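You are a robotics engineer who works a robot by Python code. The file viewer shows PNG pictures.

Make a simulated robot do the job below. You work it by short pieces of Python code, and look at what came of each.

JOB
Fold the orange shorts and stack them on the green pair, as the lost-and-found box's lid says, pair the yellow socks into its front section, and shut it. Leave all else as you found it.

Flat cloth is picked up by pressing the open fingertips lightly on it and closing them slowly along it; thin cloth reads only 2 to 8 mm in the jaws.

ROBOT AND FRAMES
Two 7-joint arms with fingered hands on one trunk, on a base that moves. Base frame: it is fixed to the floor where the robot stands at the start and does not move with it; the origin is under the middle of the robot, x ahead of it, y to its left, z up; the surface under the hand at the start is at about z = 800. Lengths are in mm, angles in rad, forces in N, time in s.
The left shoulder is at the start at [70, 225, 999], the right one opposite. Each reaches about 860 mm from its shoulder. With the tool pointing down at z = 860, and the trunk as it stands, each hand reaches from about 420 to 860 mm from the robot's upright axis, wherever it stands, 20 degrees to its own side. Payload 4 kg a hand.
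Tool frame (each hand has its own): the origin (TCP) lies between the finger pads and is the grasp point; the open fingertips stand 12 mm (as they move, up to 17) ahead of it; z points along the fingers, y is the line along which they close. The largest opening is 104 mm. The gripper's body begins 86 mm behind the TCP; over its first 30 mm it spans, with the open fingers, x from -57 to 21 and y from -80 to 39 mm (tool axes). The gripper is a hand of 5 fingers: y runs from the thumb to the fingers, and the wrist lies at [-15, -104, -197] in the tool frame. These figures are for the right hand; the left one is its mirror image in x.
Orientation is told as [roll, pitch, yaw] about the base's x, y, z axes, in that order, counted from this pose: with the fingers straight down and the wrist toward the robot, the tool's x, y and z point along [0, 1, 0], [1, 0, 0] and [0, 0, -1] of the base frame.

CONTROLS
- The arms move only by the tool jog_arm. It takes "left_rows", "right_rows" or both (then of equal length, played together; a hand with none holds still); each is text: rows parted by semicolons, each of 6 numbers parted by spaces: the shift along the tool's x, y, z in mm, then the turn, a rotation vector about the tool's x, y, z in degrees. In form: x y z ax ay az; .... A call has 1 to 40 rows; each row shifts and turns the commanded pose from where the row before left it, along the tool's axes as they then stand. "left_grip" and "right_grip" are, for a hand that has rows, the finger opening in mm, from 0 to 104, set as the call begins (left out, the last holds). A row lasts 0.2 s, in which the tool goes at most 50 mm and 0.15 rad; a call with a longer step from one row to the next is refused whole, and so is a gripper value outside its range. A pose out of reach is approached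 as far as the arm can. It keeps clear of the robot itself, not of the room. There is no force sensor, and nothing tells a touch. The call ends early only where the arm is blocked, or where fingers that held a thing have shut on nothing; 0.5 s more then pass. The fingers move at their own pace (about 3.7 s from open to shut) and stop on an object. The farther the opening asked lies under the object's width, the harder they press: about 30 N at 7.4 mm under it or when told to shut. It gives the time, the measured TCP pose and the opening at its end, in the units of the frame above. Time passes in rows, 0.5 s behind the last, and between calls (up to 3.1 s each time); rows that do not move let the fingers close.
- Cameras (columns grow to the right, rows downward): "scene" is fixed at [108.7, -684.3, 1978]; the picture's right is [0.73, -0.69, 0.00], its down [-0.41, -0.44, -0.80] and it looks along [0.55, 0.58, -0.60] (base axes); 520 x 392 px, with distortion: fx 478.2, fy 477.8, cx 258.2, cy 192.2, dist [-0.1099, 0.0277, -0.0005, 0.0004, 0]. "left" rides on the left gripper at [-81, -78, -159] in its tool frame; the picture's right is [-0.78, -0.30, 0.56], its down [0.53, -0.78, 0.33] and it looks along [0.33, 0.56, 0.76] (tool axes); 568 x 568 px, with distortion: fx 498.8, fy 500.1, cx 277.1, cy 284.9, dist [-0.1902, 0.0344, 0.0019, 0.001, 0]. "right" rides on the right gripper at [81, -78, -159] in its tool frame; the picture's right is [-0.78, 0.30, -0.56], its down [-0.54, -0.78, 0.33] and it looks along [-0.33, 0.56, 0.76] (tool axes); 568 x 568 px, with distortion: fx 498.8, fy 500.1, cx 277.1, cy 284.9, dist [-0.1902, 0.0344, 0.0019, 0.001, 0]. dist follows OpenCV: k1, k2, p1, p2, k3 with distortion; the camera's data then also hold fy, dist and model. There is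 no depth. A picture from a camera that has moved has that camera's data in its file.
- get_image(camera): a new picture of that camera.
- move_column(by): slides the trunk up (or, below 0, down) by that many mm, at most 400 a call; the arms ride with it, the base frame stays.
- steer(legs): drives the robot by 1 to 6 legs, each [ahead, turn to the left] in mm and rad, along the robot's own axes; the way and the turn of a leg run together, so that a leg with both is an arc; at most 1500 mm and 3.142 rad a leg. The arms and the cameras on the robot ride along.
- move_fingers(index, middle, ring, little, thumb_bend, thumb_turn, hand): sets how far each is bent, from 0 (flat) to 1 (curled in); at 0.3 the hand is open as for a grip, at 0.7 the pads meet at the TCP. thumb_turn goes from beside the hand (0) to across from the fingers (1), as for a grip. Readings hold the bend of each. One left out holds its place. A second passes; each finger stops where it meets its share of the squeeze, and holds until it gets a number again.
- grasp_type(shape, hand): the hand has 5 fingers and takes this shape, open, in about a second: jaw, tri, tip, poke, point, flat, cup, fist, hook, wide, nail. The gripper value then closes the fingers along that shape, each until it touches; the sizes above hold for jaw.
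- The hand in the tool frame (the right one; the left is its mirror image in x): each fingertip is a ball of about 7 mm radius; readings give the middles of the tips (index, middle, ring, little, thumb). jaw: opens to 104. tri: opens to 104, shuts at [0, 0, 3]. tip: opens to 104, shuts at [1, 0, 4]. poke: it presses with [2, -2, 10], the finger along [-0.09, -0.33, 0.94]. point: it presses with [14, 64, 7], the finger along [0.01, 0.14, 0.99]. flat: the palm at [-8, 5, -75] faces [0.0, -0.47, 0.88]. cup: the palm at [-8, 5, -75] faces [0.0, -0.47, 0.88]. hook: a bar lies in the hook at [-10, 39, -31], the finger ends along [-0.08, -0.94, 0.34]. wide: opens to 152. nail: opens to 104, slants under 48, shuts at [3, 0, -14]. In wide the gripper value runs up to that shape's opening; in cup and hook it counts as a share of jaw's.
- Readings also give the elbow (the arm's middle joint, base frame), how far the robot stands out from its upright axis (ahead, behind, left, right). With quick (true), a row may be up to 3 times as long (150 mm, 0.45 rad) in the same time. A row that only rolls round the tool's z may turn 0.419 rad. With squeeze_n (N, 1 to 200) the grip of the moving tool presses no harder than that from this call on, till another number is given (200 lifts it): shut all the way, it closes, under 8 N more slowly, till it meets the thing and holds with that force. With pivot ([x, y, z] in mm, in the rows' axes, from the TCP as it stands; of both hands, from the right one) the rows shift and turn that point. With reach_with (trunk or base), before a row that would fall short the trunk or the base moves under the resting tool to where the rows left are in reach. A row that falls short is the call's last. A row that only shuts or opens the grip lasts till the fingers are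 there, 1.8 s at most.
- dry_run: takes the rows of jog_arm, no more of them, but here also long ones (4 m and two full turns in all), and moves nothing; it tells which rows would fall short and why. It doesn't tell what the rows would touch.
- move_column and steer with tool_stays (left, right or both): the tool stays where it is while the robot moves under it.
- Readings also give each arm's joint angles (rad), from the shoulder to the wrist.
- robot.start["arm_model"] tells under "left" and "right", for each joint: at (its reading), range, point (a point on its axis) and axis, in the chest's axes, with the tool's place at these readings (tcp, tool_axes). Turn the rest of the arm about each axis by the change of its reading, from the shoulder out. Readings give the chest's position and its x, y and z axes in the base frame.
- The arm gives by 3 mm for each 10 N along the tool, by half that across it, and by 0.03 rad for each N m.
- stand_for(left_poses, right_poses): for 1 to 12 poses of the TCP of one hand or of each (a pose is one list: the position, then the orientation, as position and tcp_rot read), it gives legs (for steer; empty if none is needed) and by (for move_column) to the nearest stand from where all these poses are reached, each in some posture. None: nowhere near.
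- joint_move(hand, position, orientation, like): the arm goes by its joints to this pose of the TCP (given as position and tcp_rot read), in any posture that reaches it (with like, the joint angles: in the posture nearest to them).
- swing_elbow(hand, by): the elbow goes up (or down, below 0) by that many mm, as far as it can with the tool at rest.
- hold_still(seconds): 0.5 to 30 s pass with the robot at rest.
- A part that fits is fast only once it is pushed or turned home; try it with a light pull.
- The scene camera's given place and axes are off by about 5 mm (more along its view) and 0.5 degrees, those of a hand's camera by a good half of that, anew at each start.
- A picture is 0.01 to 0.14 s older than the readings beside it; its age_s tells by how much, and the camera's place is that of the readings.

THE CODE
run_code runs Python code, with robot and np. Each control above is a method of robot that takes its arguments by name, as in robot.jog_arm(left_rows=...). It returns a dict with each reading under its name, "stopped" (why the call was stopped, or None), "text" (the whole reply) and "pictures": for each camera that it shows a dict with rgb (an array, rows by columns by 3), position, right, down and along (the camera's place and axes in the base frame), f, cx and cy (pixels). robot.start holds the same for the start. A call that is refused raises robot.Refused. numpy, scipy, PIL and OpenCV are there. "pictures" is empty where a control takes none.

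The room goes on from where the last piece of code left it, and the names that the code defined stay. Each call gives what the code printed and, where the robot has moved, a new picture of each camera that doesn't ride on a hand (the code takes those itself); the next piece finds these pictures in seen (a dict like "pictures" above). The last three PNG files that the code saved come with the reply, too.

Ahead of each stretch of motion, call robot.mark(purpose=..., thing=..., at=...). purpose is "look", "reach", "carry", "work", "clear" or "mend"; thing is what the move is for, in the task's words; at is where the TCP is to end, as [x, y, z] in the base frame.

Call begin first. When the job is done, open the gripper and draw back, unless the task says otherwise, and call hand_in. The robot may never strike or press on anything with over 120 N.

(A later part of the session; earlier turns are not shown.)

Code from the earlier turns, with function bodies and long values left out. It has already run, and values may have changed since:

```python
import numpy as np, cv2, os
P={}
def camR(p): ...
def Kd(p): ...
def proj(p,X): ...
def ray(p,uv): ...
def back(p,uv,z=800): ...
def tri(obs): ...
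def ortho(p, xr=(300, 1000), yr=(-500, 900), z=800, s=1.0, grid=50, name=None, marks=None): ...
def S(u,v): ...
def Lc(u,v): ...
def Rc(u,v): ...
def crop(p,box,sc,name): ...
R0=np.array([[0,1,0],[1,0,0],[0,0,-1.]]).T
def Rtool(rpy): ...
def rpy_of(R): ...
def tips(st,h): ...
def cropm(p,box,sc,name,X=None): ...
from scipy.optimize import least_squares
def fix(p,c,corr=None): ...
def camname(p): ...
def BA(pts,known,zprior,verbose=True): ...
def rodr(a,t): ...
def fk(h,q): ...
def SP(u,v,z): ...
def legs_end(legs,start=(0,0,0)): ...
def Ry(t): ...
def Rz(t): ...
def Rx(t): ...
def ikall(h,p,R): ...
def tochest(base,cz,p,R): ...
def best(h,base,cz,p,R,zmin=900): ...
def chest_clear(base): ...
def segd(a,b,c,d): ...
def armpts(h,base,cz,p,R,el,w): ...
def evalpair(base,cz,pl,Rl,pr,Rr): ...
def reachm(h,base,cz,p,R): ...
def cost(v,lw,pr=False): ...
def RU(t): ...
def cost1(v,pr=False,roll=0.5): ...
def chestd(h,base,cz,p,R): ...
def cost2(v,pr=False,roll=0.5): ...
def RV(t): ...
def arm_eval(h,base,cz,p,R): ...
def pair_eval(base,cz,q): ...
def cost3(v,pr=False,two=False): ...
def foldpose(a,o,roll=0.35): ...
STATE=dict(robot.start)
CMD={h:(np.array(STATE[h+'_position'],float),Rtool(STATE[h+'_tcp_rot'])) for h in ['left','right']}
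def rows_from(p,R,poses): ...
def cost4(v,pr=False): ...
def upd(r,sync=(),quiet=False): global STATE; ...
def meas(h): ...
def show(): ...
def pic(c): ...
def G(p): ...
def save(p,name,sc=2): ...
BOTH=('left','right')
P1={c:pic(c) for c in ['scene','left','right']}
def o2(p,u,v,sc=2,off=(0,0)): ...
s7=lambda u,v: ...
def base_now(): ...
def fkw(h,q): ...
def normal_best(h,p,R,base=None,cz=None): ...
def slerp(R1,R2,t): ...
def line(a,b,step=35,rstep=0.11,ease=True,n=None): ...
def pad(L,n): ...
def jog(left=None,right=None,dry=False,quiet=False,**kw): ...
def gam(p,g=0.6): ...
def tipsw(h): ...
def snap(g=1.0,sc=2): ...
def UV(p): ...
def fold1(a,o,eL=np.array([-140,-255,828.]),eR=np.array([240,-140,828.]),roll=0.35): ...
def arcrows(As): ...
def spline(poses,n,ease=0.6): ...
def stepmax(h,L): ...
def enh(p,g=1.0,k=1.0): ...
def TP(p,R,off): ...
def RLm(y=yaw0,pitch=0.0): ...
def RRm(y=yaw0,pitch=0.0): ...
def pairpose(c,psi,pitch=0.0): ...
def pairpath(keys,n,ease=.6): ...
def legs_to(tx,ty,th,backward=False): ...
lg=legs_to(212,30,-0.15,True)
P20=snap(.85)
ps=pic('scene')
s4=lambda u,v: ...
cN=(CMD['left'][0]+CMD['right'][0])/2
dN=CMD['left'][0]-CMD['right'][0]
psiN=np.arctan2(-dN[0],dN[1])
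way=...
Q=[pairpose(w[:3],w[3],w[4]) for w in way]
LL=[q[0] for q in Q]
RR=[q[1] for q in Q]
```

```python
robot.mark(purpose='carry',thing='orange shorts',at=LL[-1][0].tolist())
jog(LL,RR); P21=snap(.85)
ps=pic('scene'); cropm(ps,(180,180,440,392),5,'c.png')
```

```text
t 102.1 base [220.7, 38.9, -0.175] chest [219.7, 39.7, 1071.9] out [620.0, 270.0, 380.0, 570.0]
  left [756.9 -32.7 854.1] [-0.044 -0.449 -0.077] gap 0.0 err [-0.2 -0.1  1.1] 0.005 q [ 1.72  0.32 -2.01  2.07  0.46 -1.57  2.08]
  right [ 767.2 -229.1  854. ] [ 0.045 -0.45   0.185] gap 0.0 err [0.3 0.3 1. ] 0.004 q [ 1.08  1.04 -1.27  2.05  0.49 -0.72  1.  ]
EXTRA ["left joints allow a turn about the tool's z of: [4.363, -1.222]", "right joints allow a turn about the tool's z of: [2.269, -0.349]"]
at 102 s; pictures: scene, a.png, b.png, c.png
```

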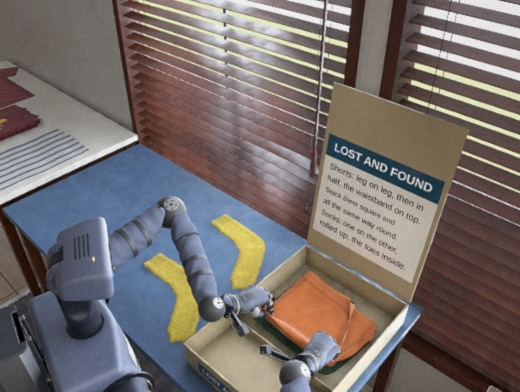

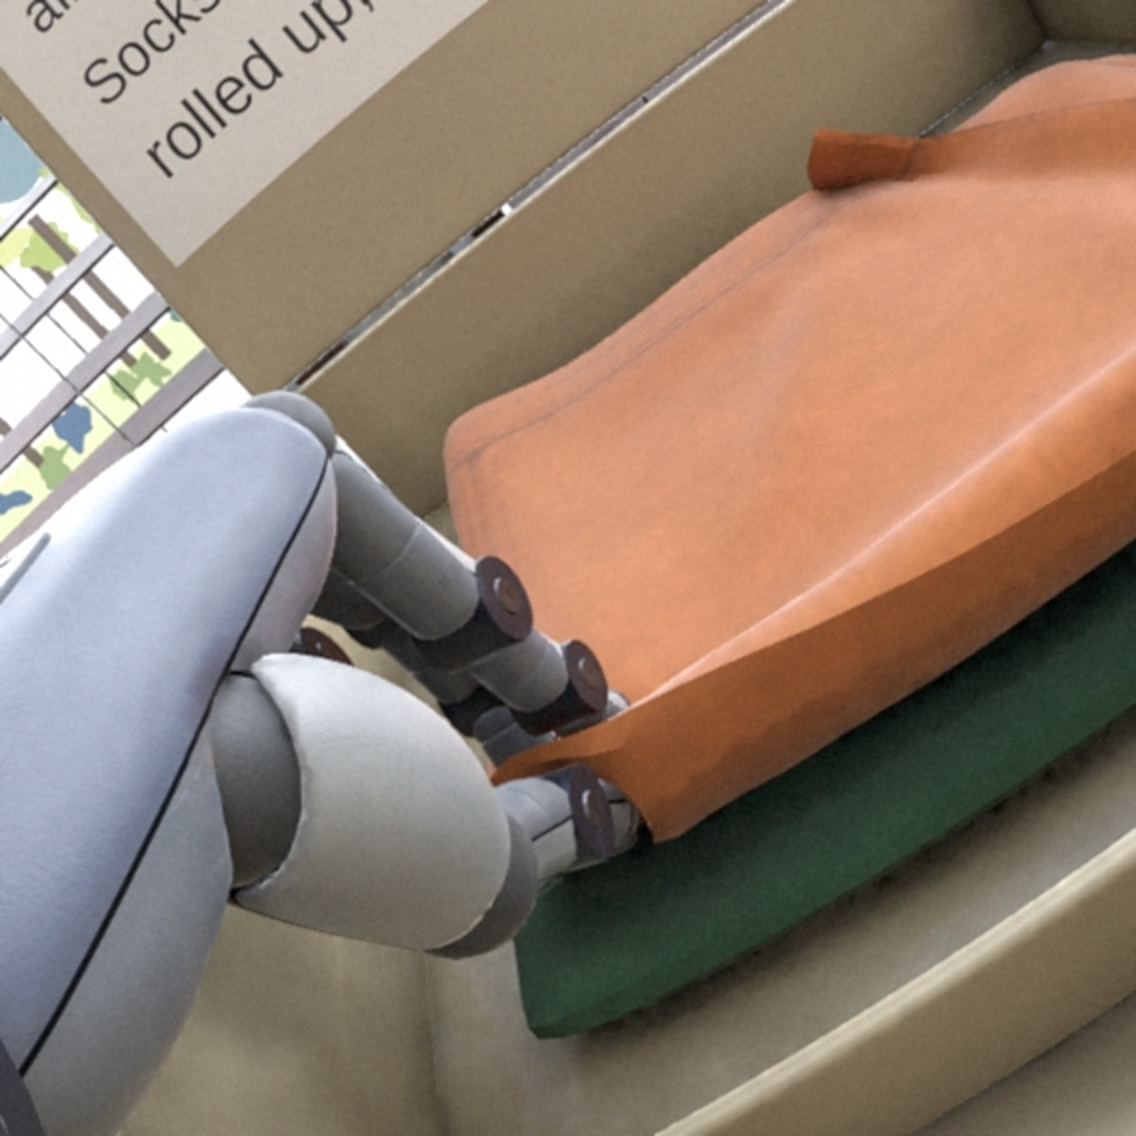

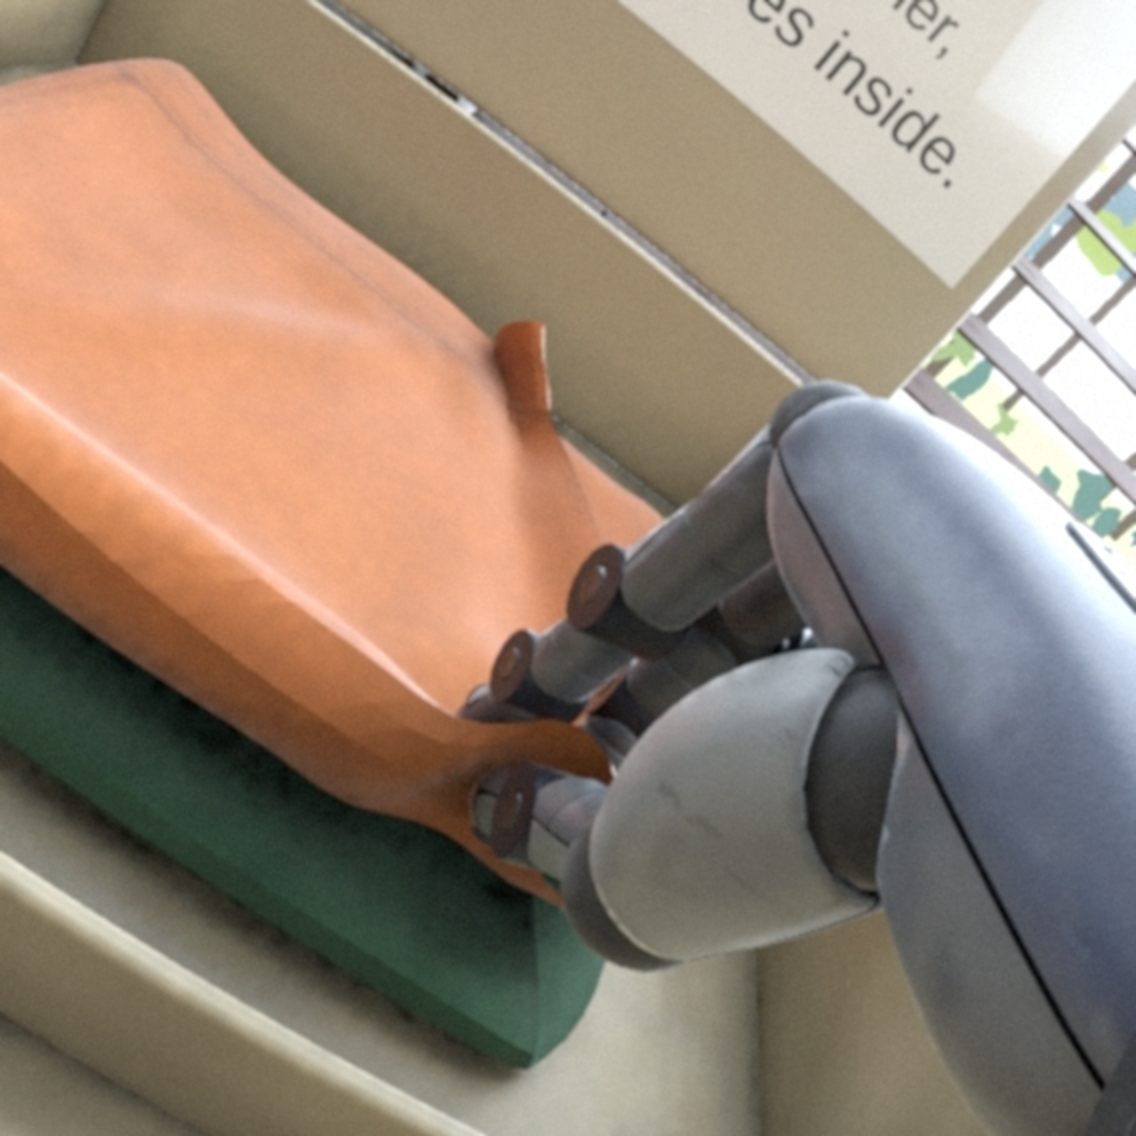

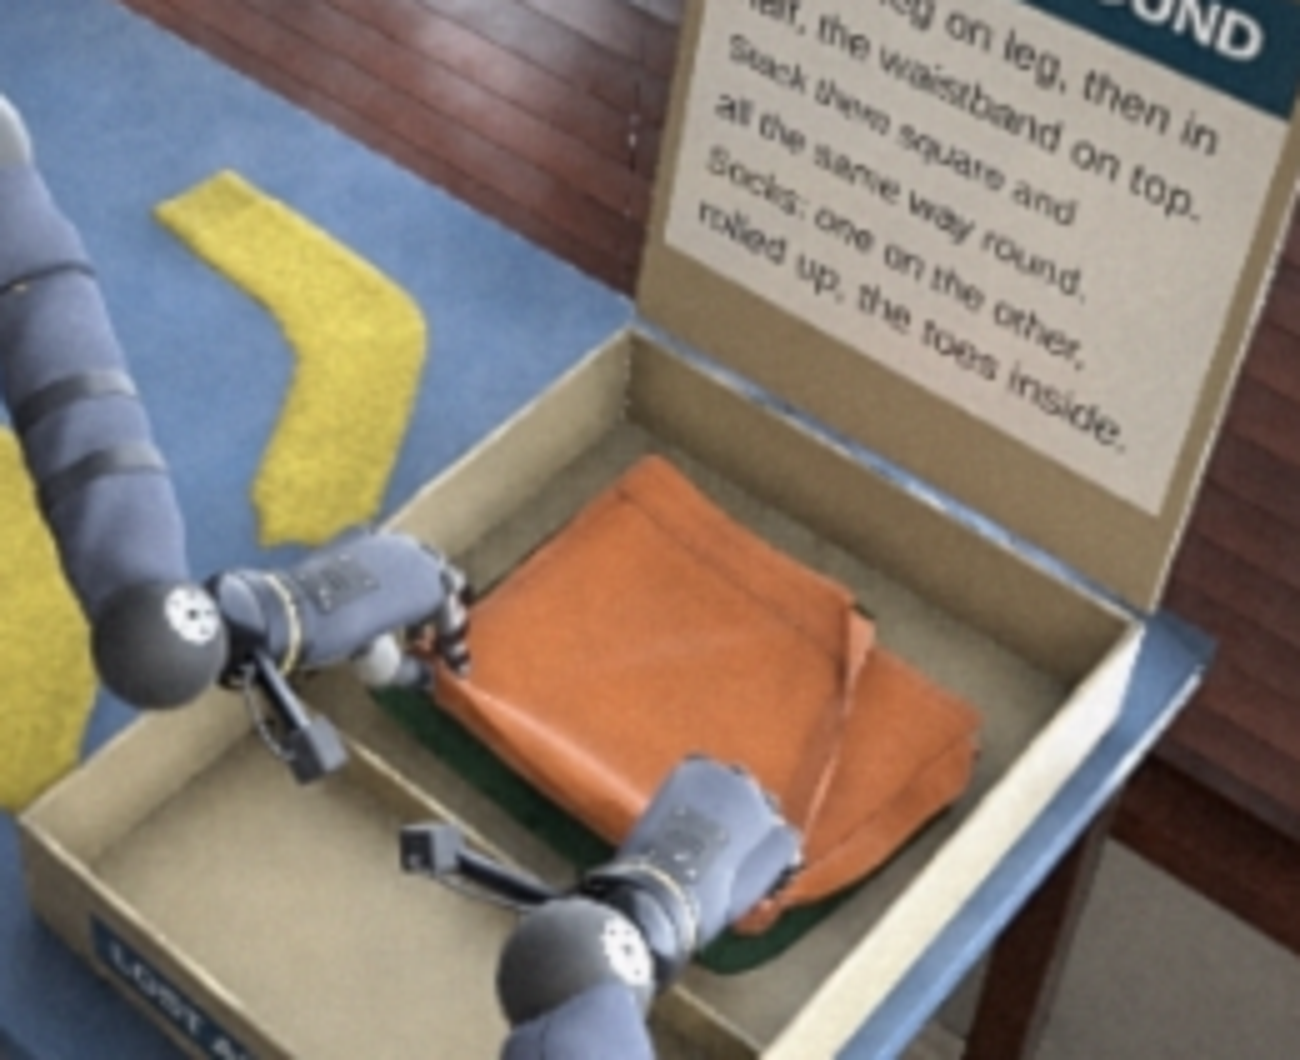

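```python
gk=[[733,6],[993,22],[1002,-167],[937,-268],[925,-288],[742,-262]]
ortho(G(ps),xr=(650,1100),yr=(-370,100),name='a.png',s=2,z=826,marks=gk)
s5=lambda u,v:o2(G(ps),u,v,5,(180,180))
print('waist L',tri([s5(654,455),o2(G(P21['left']),458,420),o2(G(P21['right']),172,62)]))
print('dog ear',tri([o2(G(P21['left']),820,129),o2(G(P21['right']),543,322)]))
print('green nl',back(G(P21['left']),[o2(None,537,1036)[1]],812),'green nr',back(G(P21['right']),[o2(None,530,1066)[1]],812))
```

```text
waist L (array([976.4,  -3.1, 850.5]), [3.2, 4.3, 2.3])
dog ear (array([ 951.5, -175.1,  865.1]), [0.5, 0.5])
green nl [[736.26922443   9.98234522 812.        ]] green nr [[ 740.19323347 -266.66345597  812.        ]]
at 102 s; pictures: a.png
```

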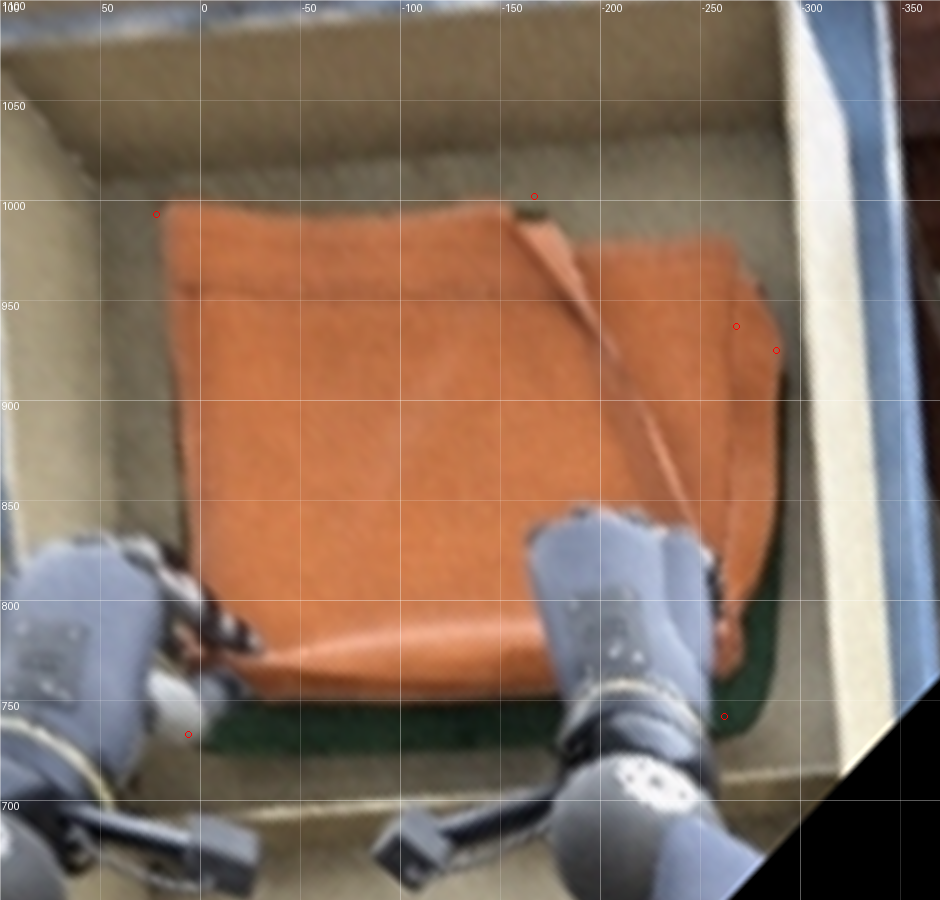

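```python
def RP(yaw,pitch=0.,roll=0.): return Rz(yaw)@Ry(-pitch)@Rx(roll)@R0
def ymask(im):
    a=np.array(im).astype(float); return ((a[...,0]+a[...,1])/2-a[...,2])
xr=(450,1050);yr_=(50,500)
im=ortho(G(P1['scene']),xr=xr,yr=yr_,z=805,s=2,grid=0); M=(ymask(im)>45).astype(np.uint8)
n,lab,stt,cen=cv2.connectedComponentsWithStats(M)
comps=sorted([i for i in range(1,n) if stt[i,4]>20000],key=lambda i:cen[i,1])
def cpts(i):
    c=max(cv2.findContours((lab==i).astype(np.uint8),cv2.RETR_EXTERNAL,cv2.CHAIN_APPROX_NONE)[0],key=len)[:,0]
    return np.c_[xr[1]-c[:,1]/2,yr_[1]-c[:,0]/2]
CF,CN=[cpts(i) for i in comps[:2]]
from scipy.spatial import cKDTree
tr=cKDTree(CN); cf=CF.mean(0)
def ap(v,X): return (np.array(X)[...,:2]-cf)@Rz(v[2])[:2,:2].T+cf+v[:2]
sol=least_squares(lambda v:tr.query(ap(v,CF[::3]))[0],[*(CN.mean(0)-cf),0.1],loss='soft_l1',x_scale=[1,1,.01]); TFN=sol.x; print(TFN,np.mean(sol.fun),cf)
ortho(G(P1['scene']),xr=xr,yr=yr_,z=805,s=2,name='a.png',marks=ap(TFN,CF[::25]))
ortho(G(P['left']),xr=xr,yr=yr_,z=805,s=2,name='b.png',marks=np.r_[CF[::25],CN[::25]])
b,cz=base_now()
for yw in [0,0.4,0.8]: print('cuff',yw,normal_best('left',[961,432,813],RP(yw)))
print('toe',normal_best('right',[815,160,813],RP(0.96)))
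for back_ in [100,140,180]:
    B=legs_end([[-back_,0]],b); print(B)
    print(' lay',np.round(pair_eval(B,cz,[np.array([650,420,816]),RP(0.1),np.array([547,132,816]),RP(0.85)]),2))
    for p,f,pt in [([540,125,815],.8,-.1),([600,185,845],.8,.85),([560,145,815],.8,-.2),([650,235,850],.8,.85),([610,200,815],1.0,-.2),([665,320,855],1.5,.85),([665,260,815],1.6,-.2),([655,420,860],1.65,.85)]:
        print('  ',p,normal_best('left',np.array(p,float),RP(f-np.pi,pt),B,cz))
```

```text
[-288.23007709  -18.82092362    0.12388531] 0.6660007717983989 [914.33963345 281.13688431]
cuff 0 (np.float64(1.05), array([ 1.21,  1.03, -1.16,  1.09,  1.22, -0.94,  0.24]))
cuff 0.4 (np.float64(0.99), array([ 1.39,  1.01, -1.48,  1.16,  1.03, -1.02,  0.88]))
cuff 0.8 (np.float64(0.8), array([ 1.56,  0.91, -1.77,  1.1 ,  1.02, -1.18,  1.35]))
toe (np.float64(0.24), array([ 1.43, -0.16, -1.56,  0.99,  1.43, -0.87,  0.02]))
[121.202  56.97   -0.174]
 lay [0.43 0.56 0.81 0.44]
   [540, 125, 815] (np.float64(0.57), array([ 1.24,  0.85, -1.32,  1.94,  1.86, -1.41, -1.13]))
   [600, 185, 845] (np.float64(0.14), array([ 1.05,  0.79, -1.2 ,  1.11,  2.69, -1.87, -1.77]))
   [560, 145, 815] (np.float64(0.58), array([ 1.36,  0.87, -1.44,  1.93,  1.84, -1.4 , -1.15]))
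   [650, 235, 850] (np.float64(-0.11), array([ 1.52,  0.59, -2.36,  0.67, -2.92, -2.11, -2.24]))
   [610, 200, 815] (np.float64(0.72), array([ 1.57,  0.98, -1.7 ,  1.8 ,  1.97, -1.28, -1.24]))
   [665, 320, 855] (np.float64(0.34), array([ 0.52,  0.96, -0.3 ,  1.12,  2.47, -1.67, -1.56]))
   [665, 260, 815] (np.float64(0.82), array([ 1.57,  1.11, -1.7 ,  1.69,  1.9 , -1.14, -0.88]))
   [655, 420, 860] (np.float64(0.25), array([ 0.42,  1.08, -0.2 ,  0.96,  2.55, -1.76, -1.63]))
[81.803 63.877 -0.174]
 lay [0.55 0.57 0.81 0.71]
   [540, 125, 815] (np.float64(0.73), array([ 1.56,  0.79, -1.7 ,  1.78,  2.06, -1.25, -1.3 ]))
   [600, 185, 845] (np.float64(0.05), array([ 1.59,  0.53, -2.49,  0.83, -2.81, -1.96, -2.28]))
   [560, 145, 815] (np.float64(0.74), array([ 1.66,  0.79, -1.83,  1.77,  2.04, -1.23, -1.32]))
   [650, 235, 850] (-1, None)
   [610, 200, 815] (np.float64(0.74), array([ 1.66,  0.88, -1.83,  1.62,  2.06, -1.26, -1.35]))
   [665, 320, 855] (np.float64(0.31), array([ 0.78,  0.93, -0.61,  0.9 ,  2.55, -1.69, -1.65]))
   [665, 260, 815] (np.float64(0.84), array([ 1.56,  1.  , -1.68,  1.51,  1.93, -1.17, -0.95]))
   [655, 420, 860] (np.float64(0.22), array([ 0.75,  1.06, -0.58,  0.75,  2.62, -1.78, -1.71]))
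[42.404 70.785 -0.174]
 lay [0.69 0.56 0.81 0.98]
   [540, 125, 815] (np.float64(0.7), array([ 1.55,  0.72, -1.69,  1.6 ,  2.09, -1.3 , -1.39]))
   [600, 185, 845] (np.float64(-0.18), array([ 1.36,  0.38, -2.04,  0.31, -3.03, -2.19, -2.07]))
   [560, 145, 815] (np.float64(0.72), array([ 1.64,  0.71, -1.81,  1.59,  2.07, -1.28, -1.41]))
   [650, 235, 850] (-1, None)
   [610, 200, 815] (np.float64(0.7), array([ 1.63,  0.78, -1.8 ,  1.43,  2.09, -1.31, -1.43]))
   [665, 320, 855] (np.float64(0.23), array([ 1.04,  0.82, -0.9 ,  0.59,  2.62, -1.78, -1.75]))
   [665, 260, 815] (np.float64(0.8), array([ 1.55,  0.89, -1.67,  1.31,  1.97, -1.2 , -1.04]))
   [655, 420, 860] (np.float64(0.1), array([ 1.34,  0.91, -2.11,  0.35, -2.71, -1.9 , -1.99]))
at 102 s; pictures: a.png, b.png
```

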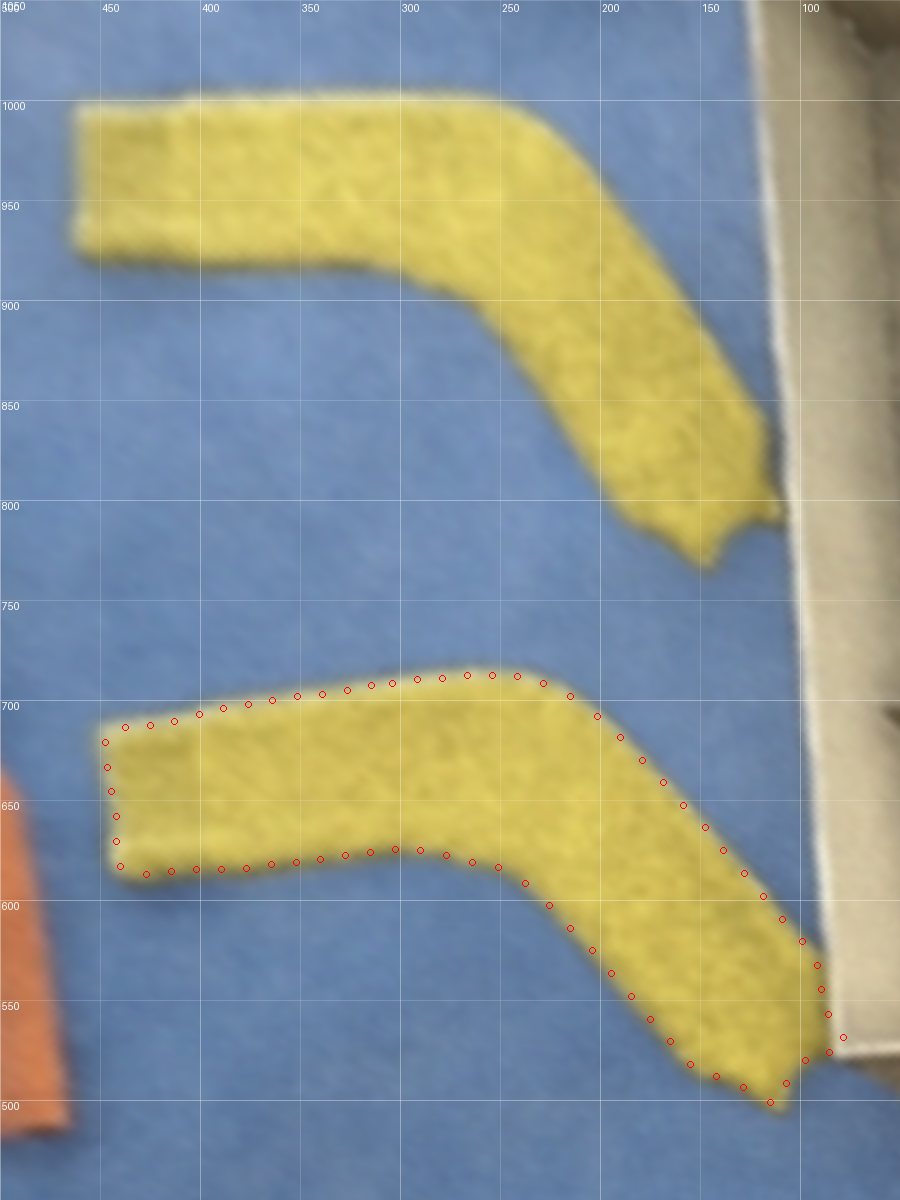

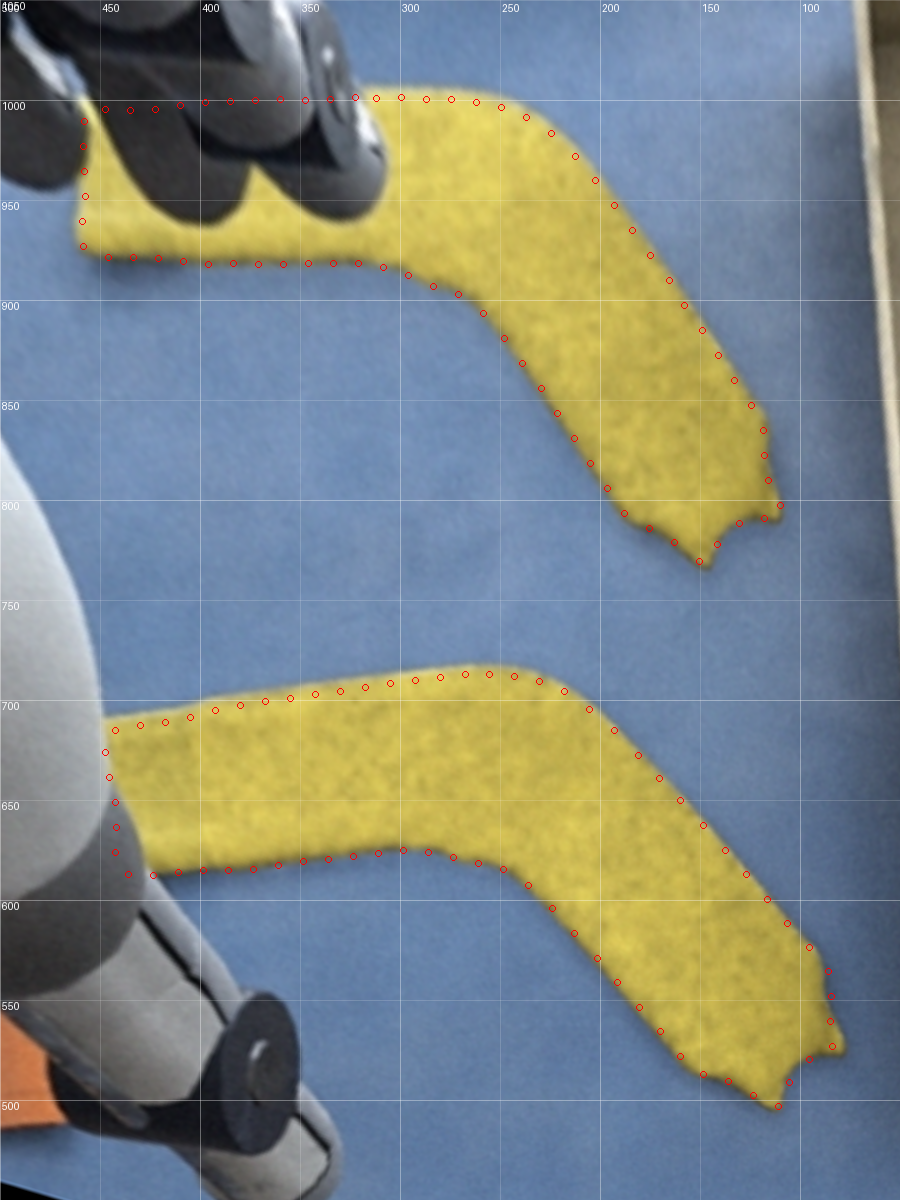

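```python
FL=[([540,125,815],.75,-.1),([600,180,845],.75,.8),([560,145,815],.75,-.2),([650,230,850],.75,.8),([610,195,815],1.0,-.2),([665,320,855],1.5,.8),([665,260,815],1.65,-.2),([655,420,860],1.7,.8)]
for back_ in [0,50,90]:
  for cz_ in [1072,1150,1220,1290]:
    B=legs_end([[-back_,0]],b)
    print(back_,cz_,np.round(pair_eval(B,cz_,[np.array([650,420,816]),RP(0.12),np.array([545,128,816]),RP(0.74)]),2),[float(normal_best('left',np.array(p,float),RP(f-np.pi,pt),B,cz_)[0]) for p,f,pt in FL],'box',normal_best('left',np.array([595,-110,835.]),RP(-1.5,0),B,cz_)[0])
```

```text
0 1072 [ 0.16  0.35  0.35 -0.24] [0.22, 0.27, 0.22, 0.13, 0.33, 0.38, 0.43, 0.33] box 0.5
0 1150 [ 0.25  0.43  0.6  -0.24] [0.3, 0.31, 0.3, 0.14, 0.4, 0.4, 0.5, 0.33] box 0.56
0 1220 [ 0.39  0.55  0.77 -0.24] [0.42, 0.3, 0.41, 0.12, 0.52, 0.38, 0.61, 0.3] box 0.67
0 1290 [ 0.56  0.57  0.77 -0.24] [0.59, 0.28, 0.58, 0.03, 0.68, 0.33, 0.76, 0.23] box 0.75
50 1072 [0.29 0.46 0.48 0.09] [0.39, 0.22, 0.4, 0.05, 0.52, 0.37, 0.61, 0.33] box 0.67
50 1150 [0.37 0.54 0.77 0.09] [0.47, 0.22, 0.47, 0.04, 0.58, 0.38, 0.67, 0.31] box 0.73
50 1220 [0.5  0.56 0.77 0.09] [0.58, 0.21, 0.58, -0.06, 0.69, 0.36, 0.78, 0.29] box 0.75
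50 1290 [0.67 0.56 0.77 0.09] [0.75, 0.12, 0.74, -1.0, 0.85, 0.27, 0.94, 0.11] box 0.71
90 1072 [0.4  0.55 0.77 0.36] [0.54, 0.15, 0.55, -0.06, 0.68, 0.36, 0.77, 0.33] box 0.75
90 1150 [0.48 0.56 0.77 0.36] [0.61, 0.15, 0.62, -0.15, 0.74, 0.36, 0.83, 0.3] box 0.74
90 1220 [0.6  0.56 0.77 0.36] [0.73, 0.09, 0.73, -1.0, 0.85, 0.31, 0.94, 0.24] box 0.71
90 1290 [0.77 0.55 0.77 0.36] [0.89, -1.0, 0.88, -1.0, 0.96, -1.0, 1.09, -1.0] box 0.66
at 102 s; pictures: none, as the robot has not moved
```

```python
robot.mark(purpose='clear',thing='orange shorts',at=[735,-33,905])
LL,RR=pairpath([[762,-131,853,.05,.44],[756,-131,850,.05,.40]],6,ease=0)
L2,R2=pairpath([[756,-131,850,.05,.40],[744,-131,866,.05,.38],[735,-131,910,.05,.3]],4,ease=0.2)
jog(LL+L2,RR+R2,left_grip=44,right_grip=40)
P22=snap(.85); ps=pic('scene'); cropm(ps,(180,180,440,392),5,'c.png')
```

```text
t 104.7 base [220.7, 38.9, -0.175] chest [219.8, 39.6, 1071.2] out [620.0, 270.0, 390.0, 580.0]
  left [729.8 -32.7 910.7] [-0.061 -0.307 -0.07 ] gap 44.4 err [-0.3 -0.1  0.7] 0.007 q [ 1.83  0.37 -1.84  2.13  0.76 -1.56  1.97]
  right [ 739.7 -228.8  910. ] [ 0.063 -0.311  0.178] gap 41.0 err [-0.2  0.6  0. ] 0.003 q [ 1.28  1.07 -1.25  2.11  0.87 -0.93  0.85]
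EXTRA ["left joints allow a turn about the tool's z of: [1.222, -1.222]", "right joints allow a turn about the tool's z of: [2.269, -3.491]"]
at 105 s; pictures: scene, a.png, b.png, c.png
```

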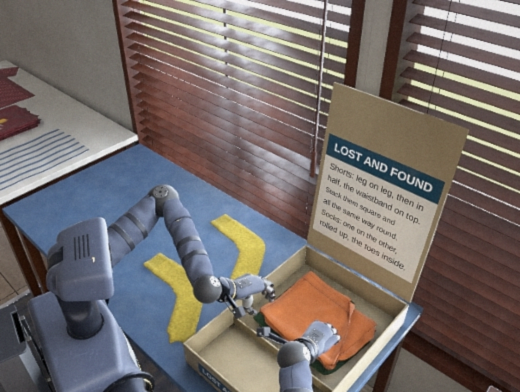

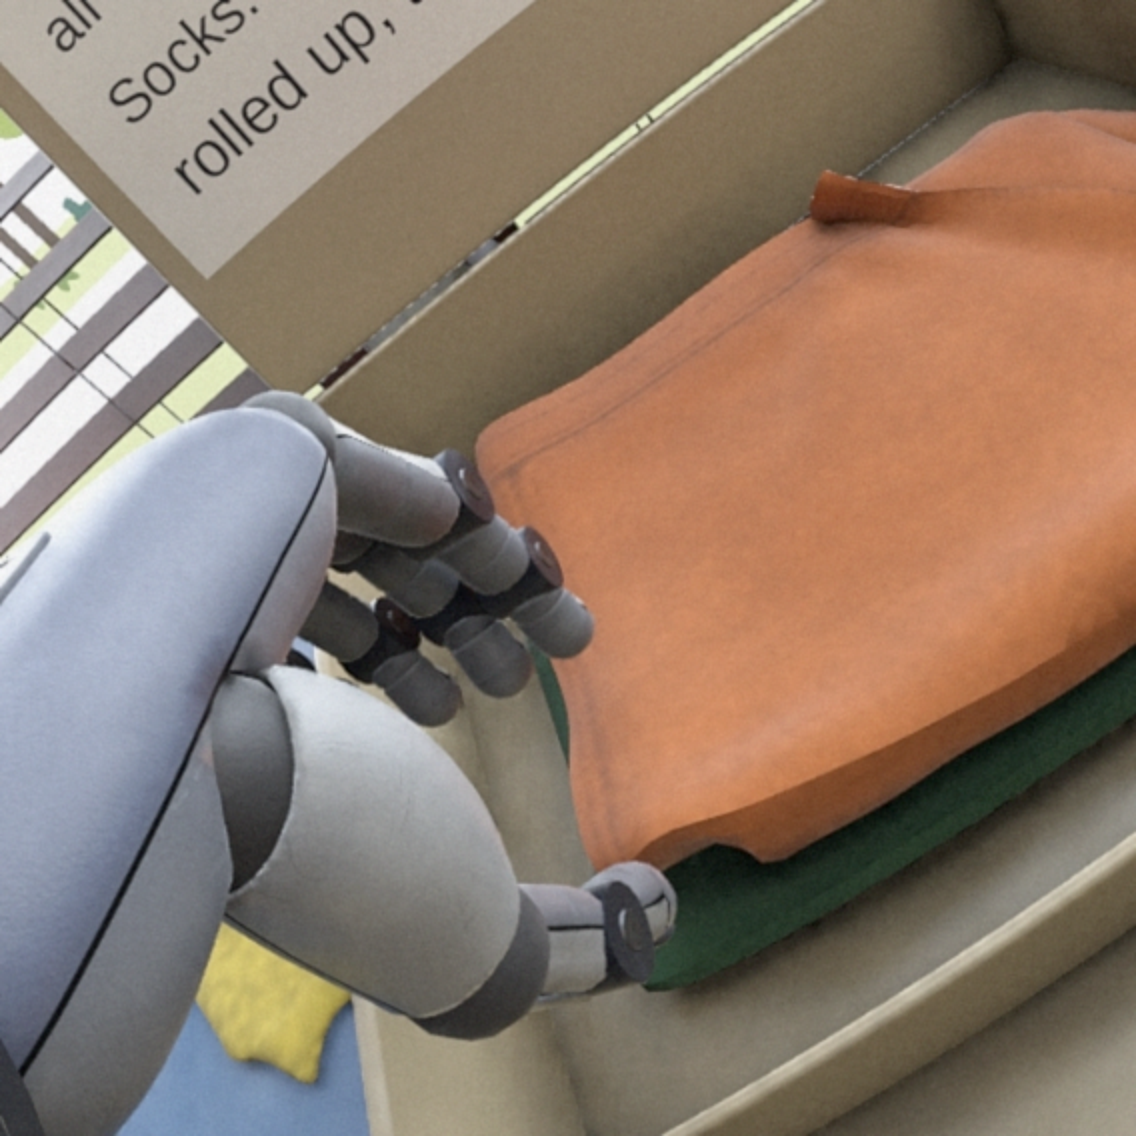

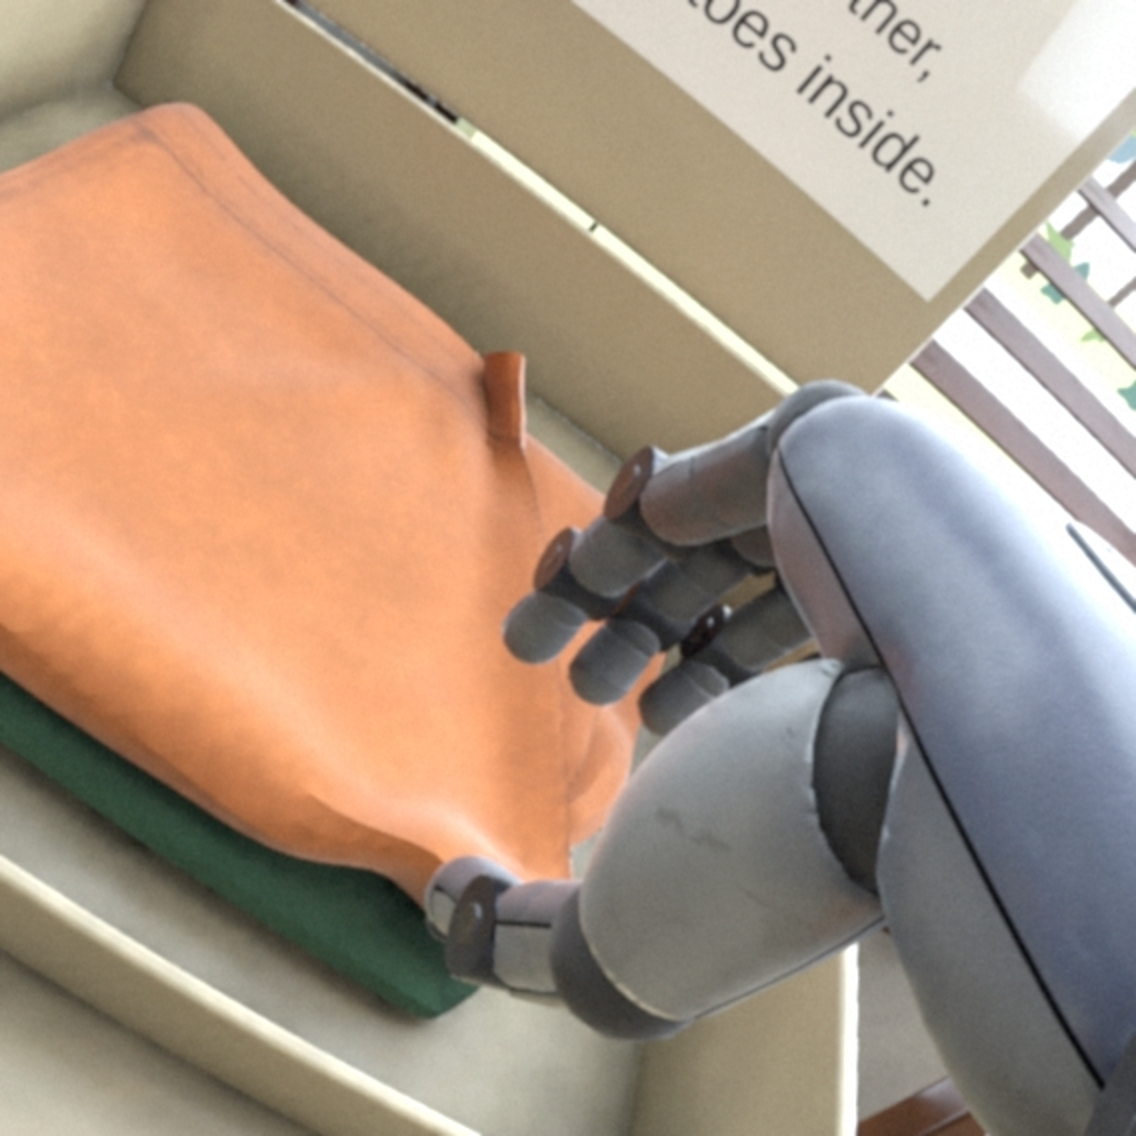

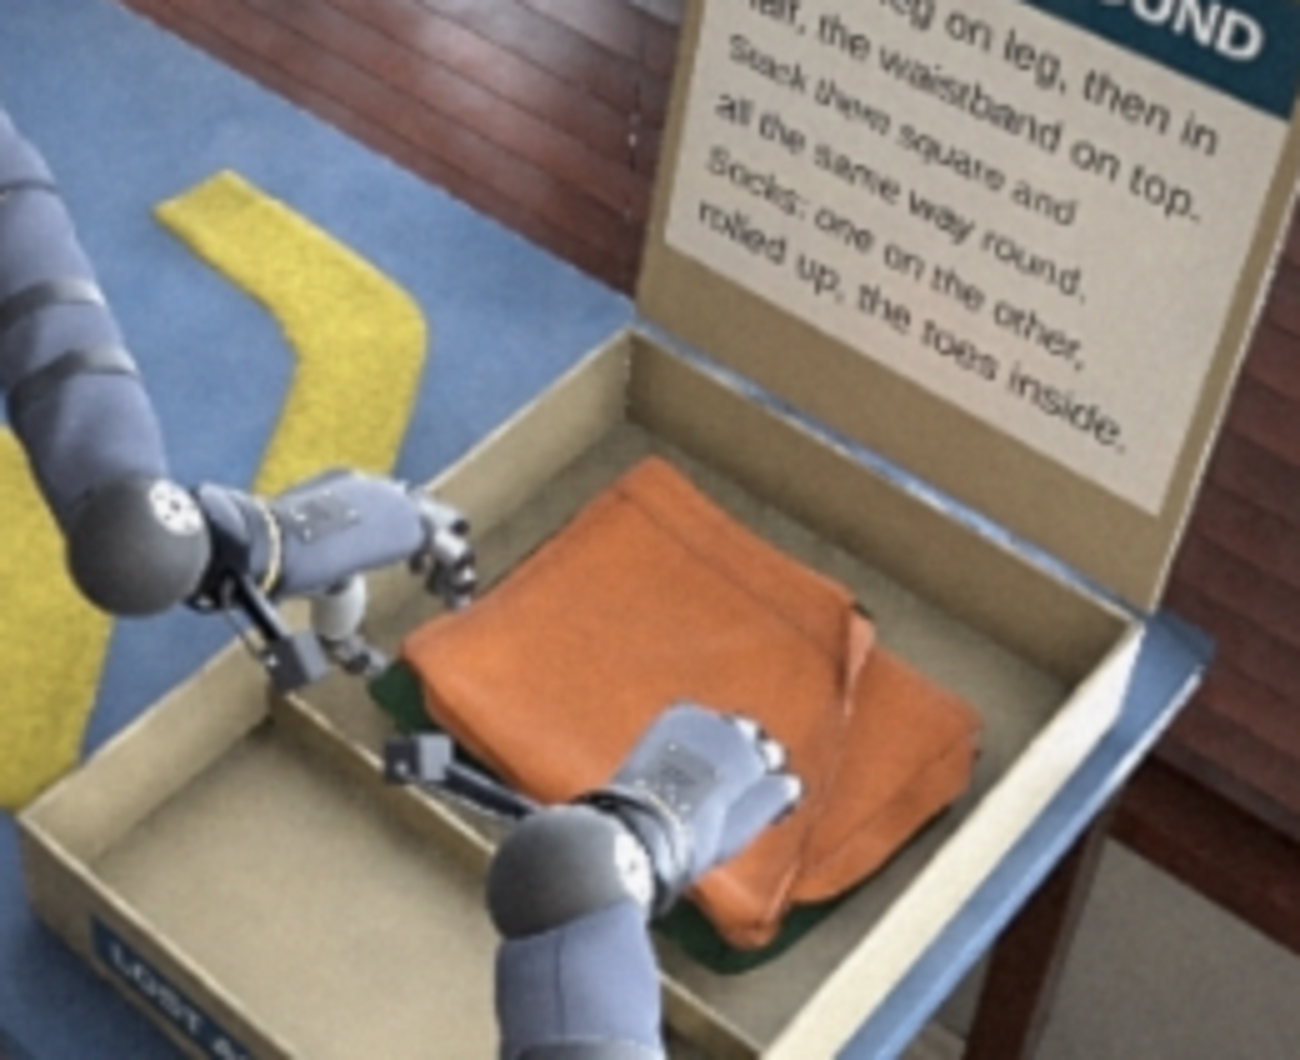

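```python
fF=0.62; dF=np.array([np.cos(fF),np.sin(fF),0])
cL=np.array([961,434,0.]); cR=np.array([788,133,0.])+35*dF
pL=(cL+[0,0,865],RP(0.0)); pR=(cR+[0,0,865],RP(fF))
LL=spline([CMD['left'],(np.array([750,20,948.]),RP(-.05,.2)),(np.array([860,240,935.]),RP(0,.05)),pL],18,ease=.5)
RR=spline([CMD['right'],(np.array([748,-180,945.]),RP(.2,.22)),(np.array([795,75,935.]),RP(.5,.03)),pR],18,ease=.5)
print(stepmax('left',LL),stepmax('right',RR),[np.round(pair_eval(*base_now(),[*LL[i],*RR[i]]),2).tolist() for i in [2,5,12,17]])
r=jog(LL,RR,dry=True)
if 'short' not in r['text']:
    robot.mark(purpose='reach',thing='yellow socks',at=(cL+[0,0,811]).tolist())
    jog(LL,RR); P23=snap(.85); ps=pic('scene'); cropm(ps,(120,170,440,392),4,'c.png')
```

```text
(39, np.float64(0.05)) (32, np.float64(0.041)) [[0.41, 0.44, -0.35, 0.96], [0.43, 0.54, -0.18, 1.14], [0.92, 0.5, 0.43, 1.19], [0.43, 0.26, 0.81, 1.09]]
every row is in reach
t 109.3 base [220.7, 38.9, -0.175] chest [219.7, 40.1, 1071.1] out [720.0, 270.0, 580.0, 310.0]
  left [960.8 434.3 865.4] [0.005 0.002 0.002] gap 44.4 err [-0.2  0.3  0.4] 0.006 q [ 1.7   1.06 -1.82  1.11  1.52 -0.85  0.28]
  right [816.4 154.3 865.1] [-0.002 -0.005  0.621] gap 41.0 err [-0.1  1.   0.1] 0.005 q [ 1.53 -0.14 -1.55  1.13  1.19 -1.01  0.57]
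EXTRA ["left joints allow a turn about the tool's z of: [0.873, -1.571]", "right joints allow a turn about the tool's z of: [0.873, -0.873]"]
at 109 s; pictures: scene, a.png, b.png, c.png
```

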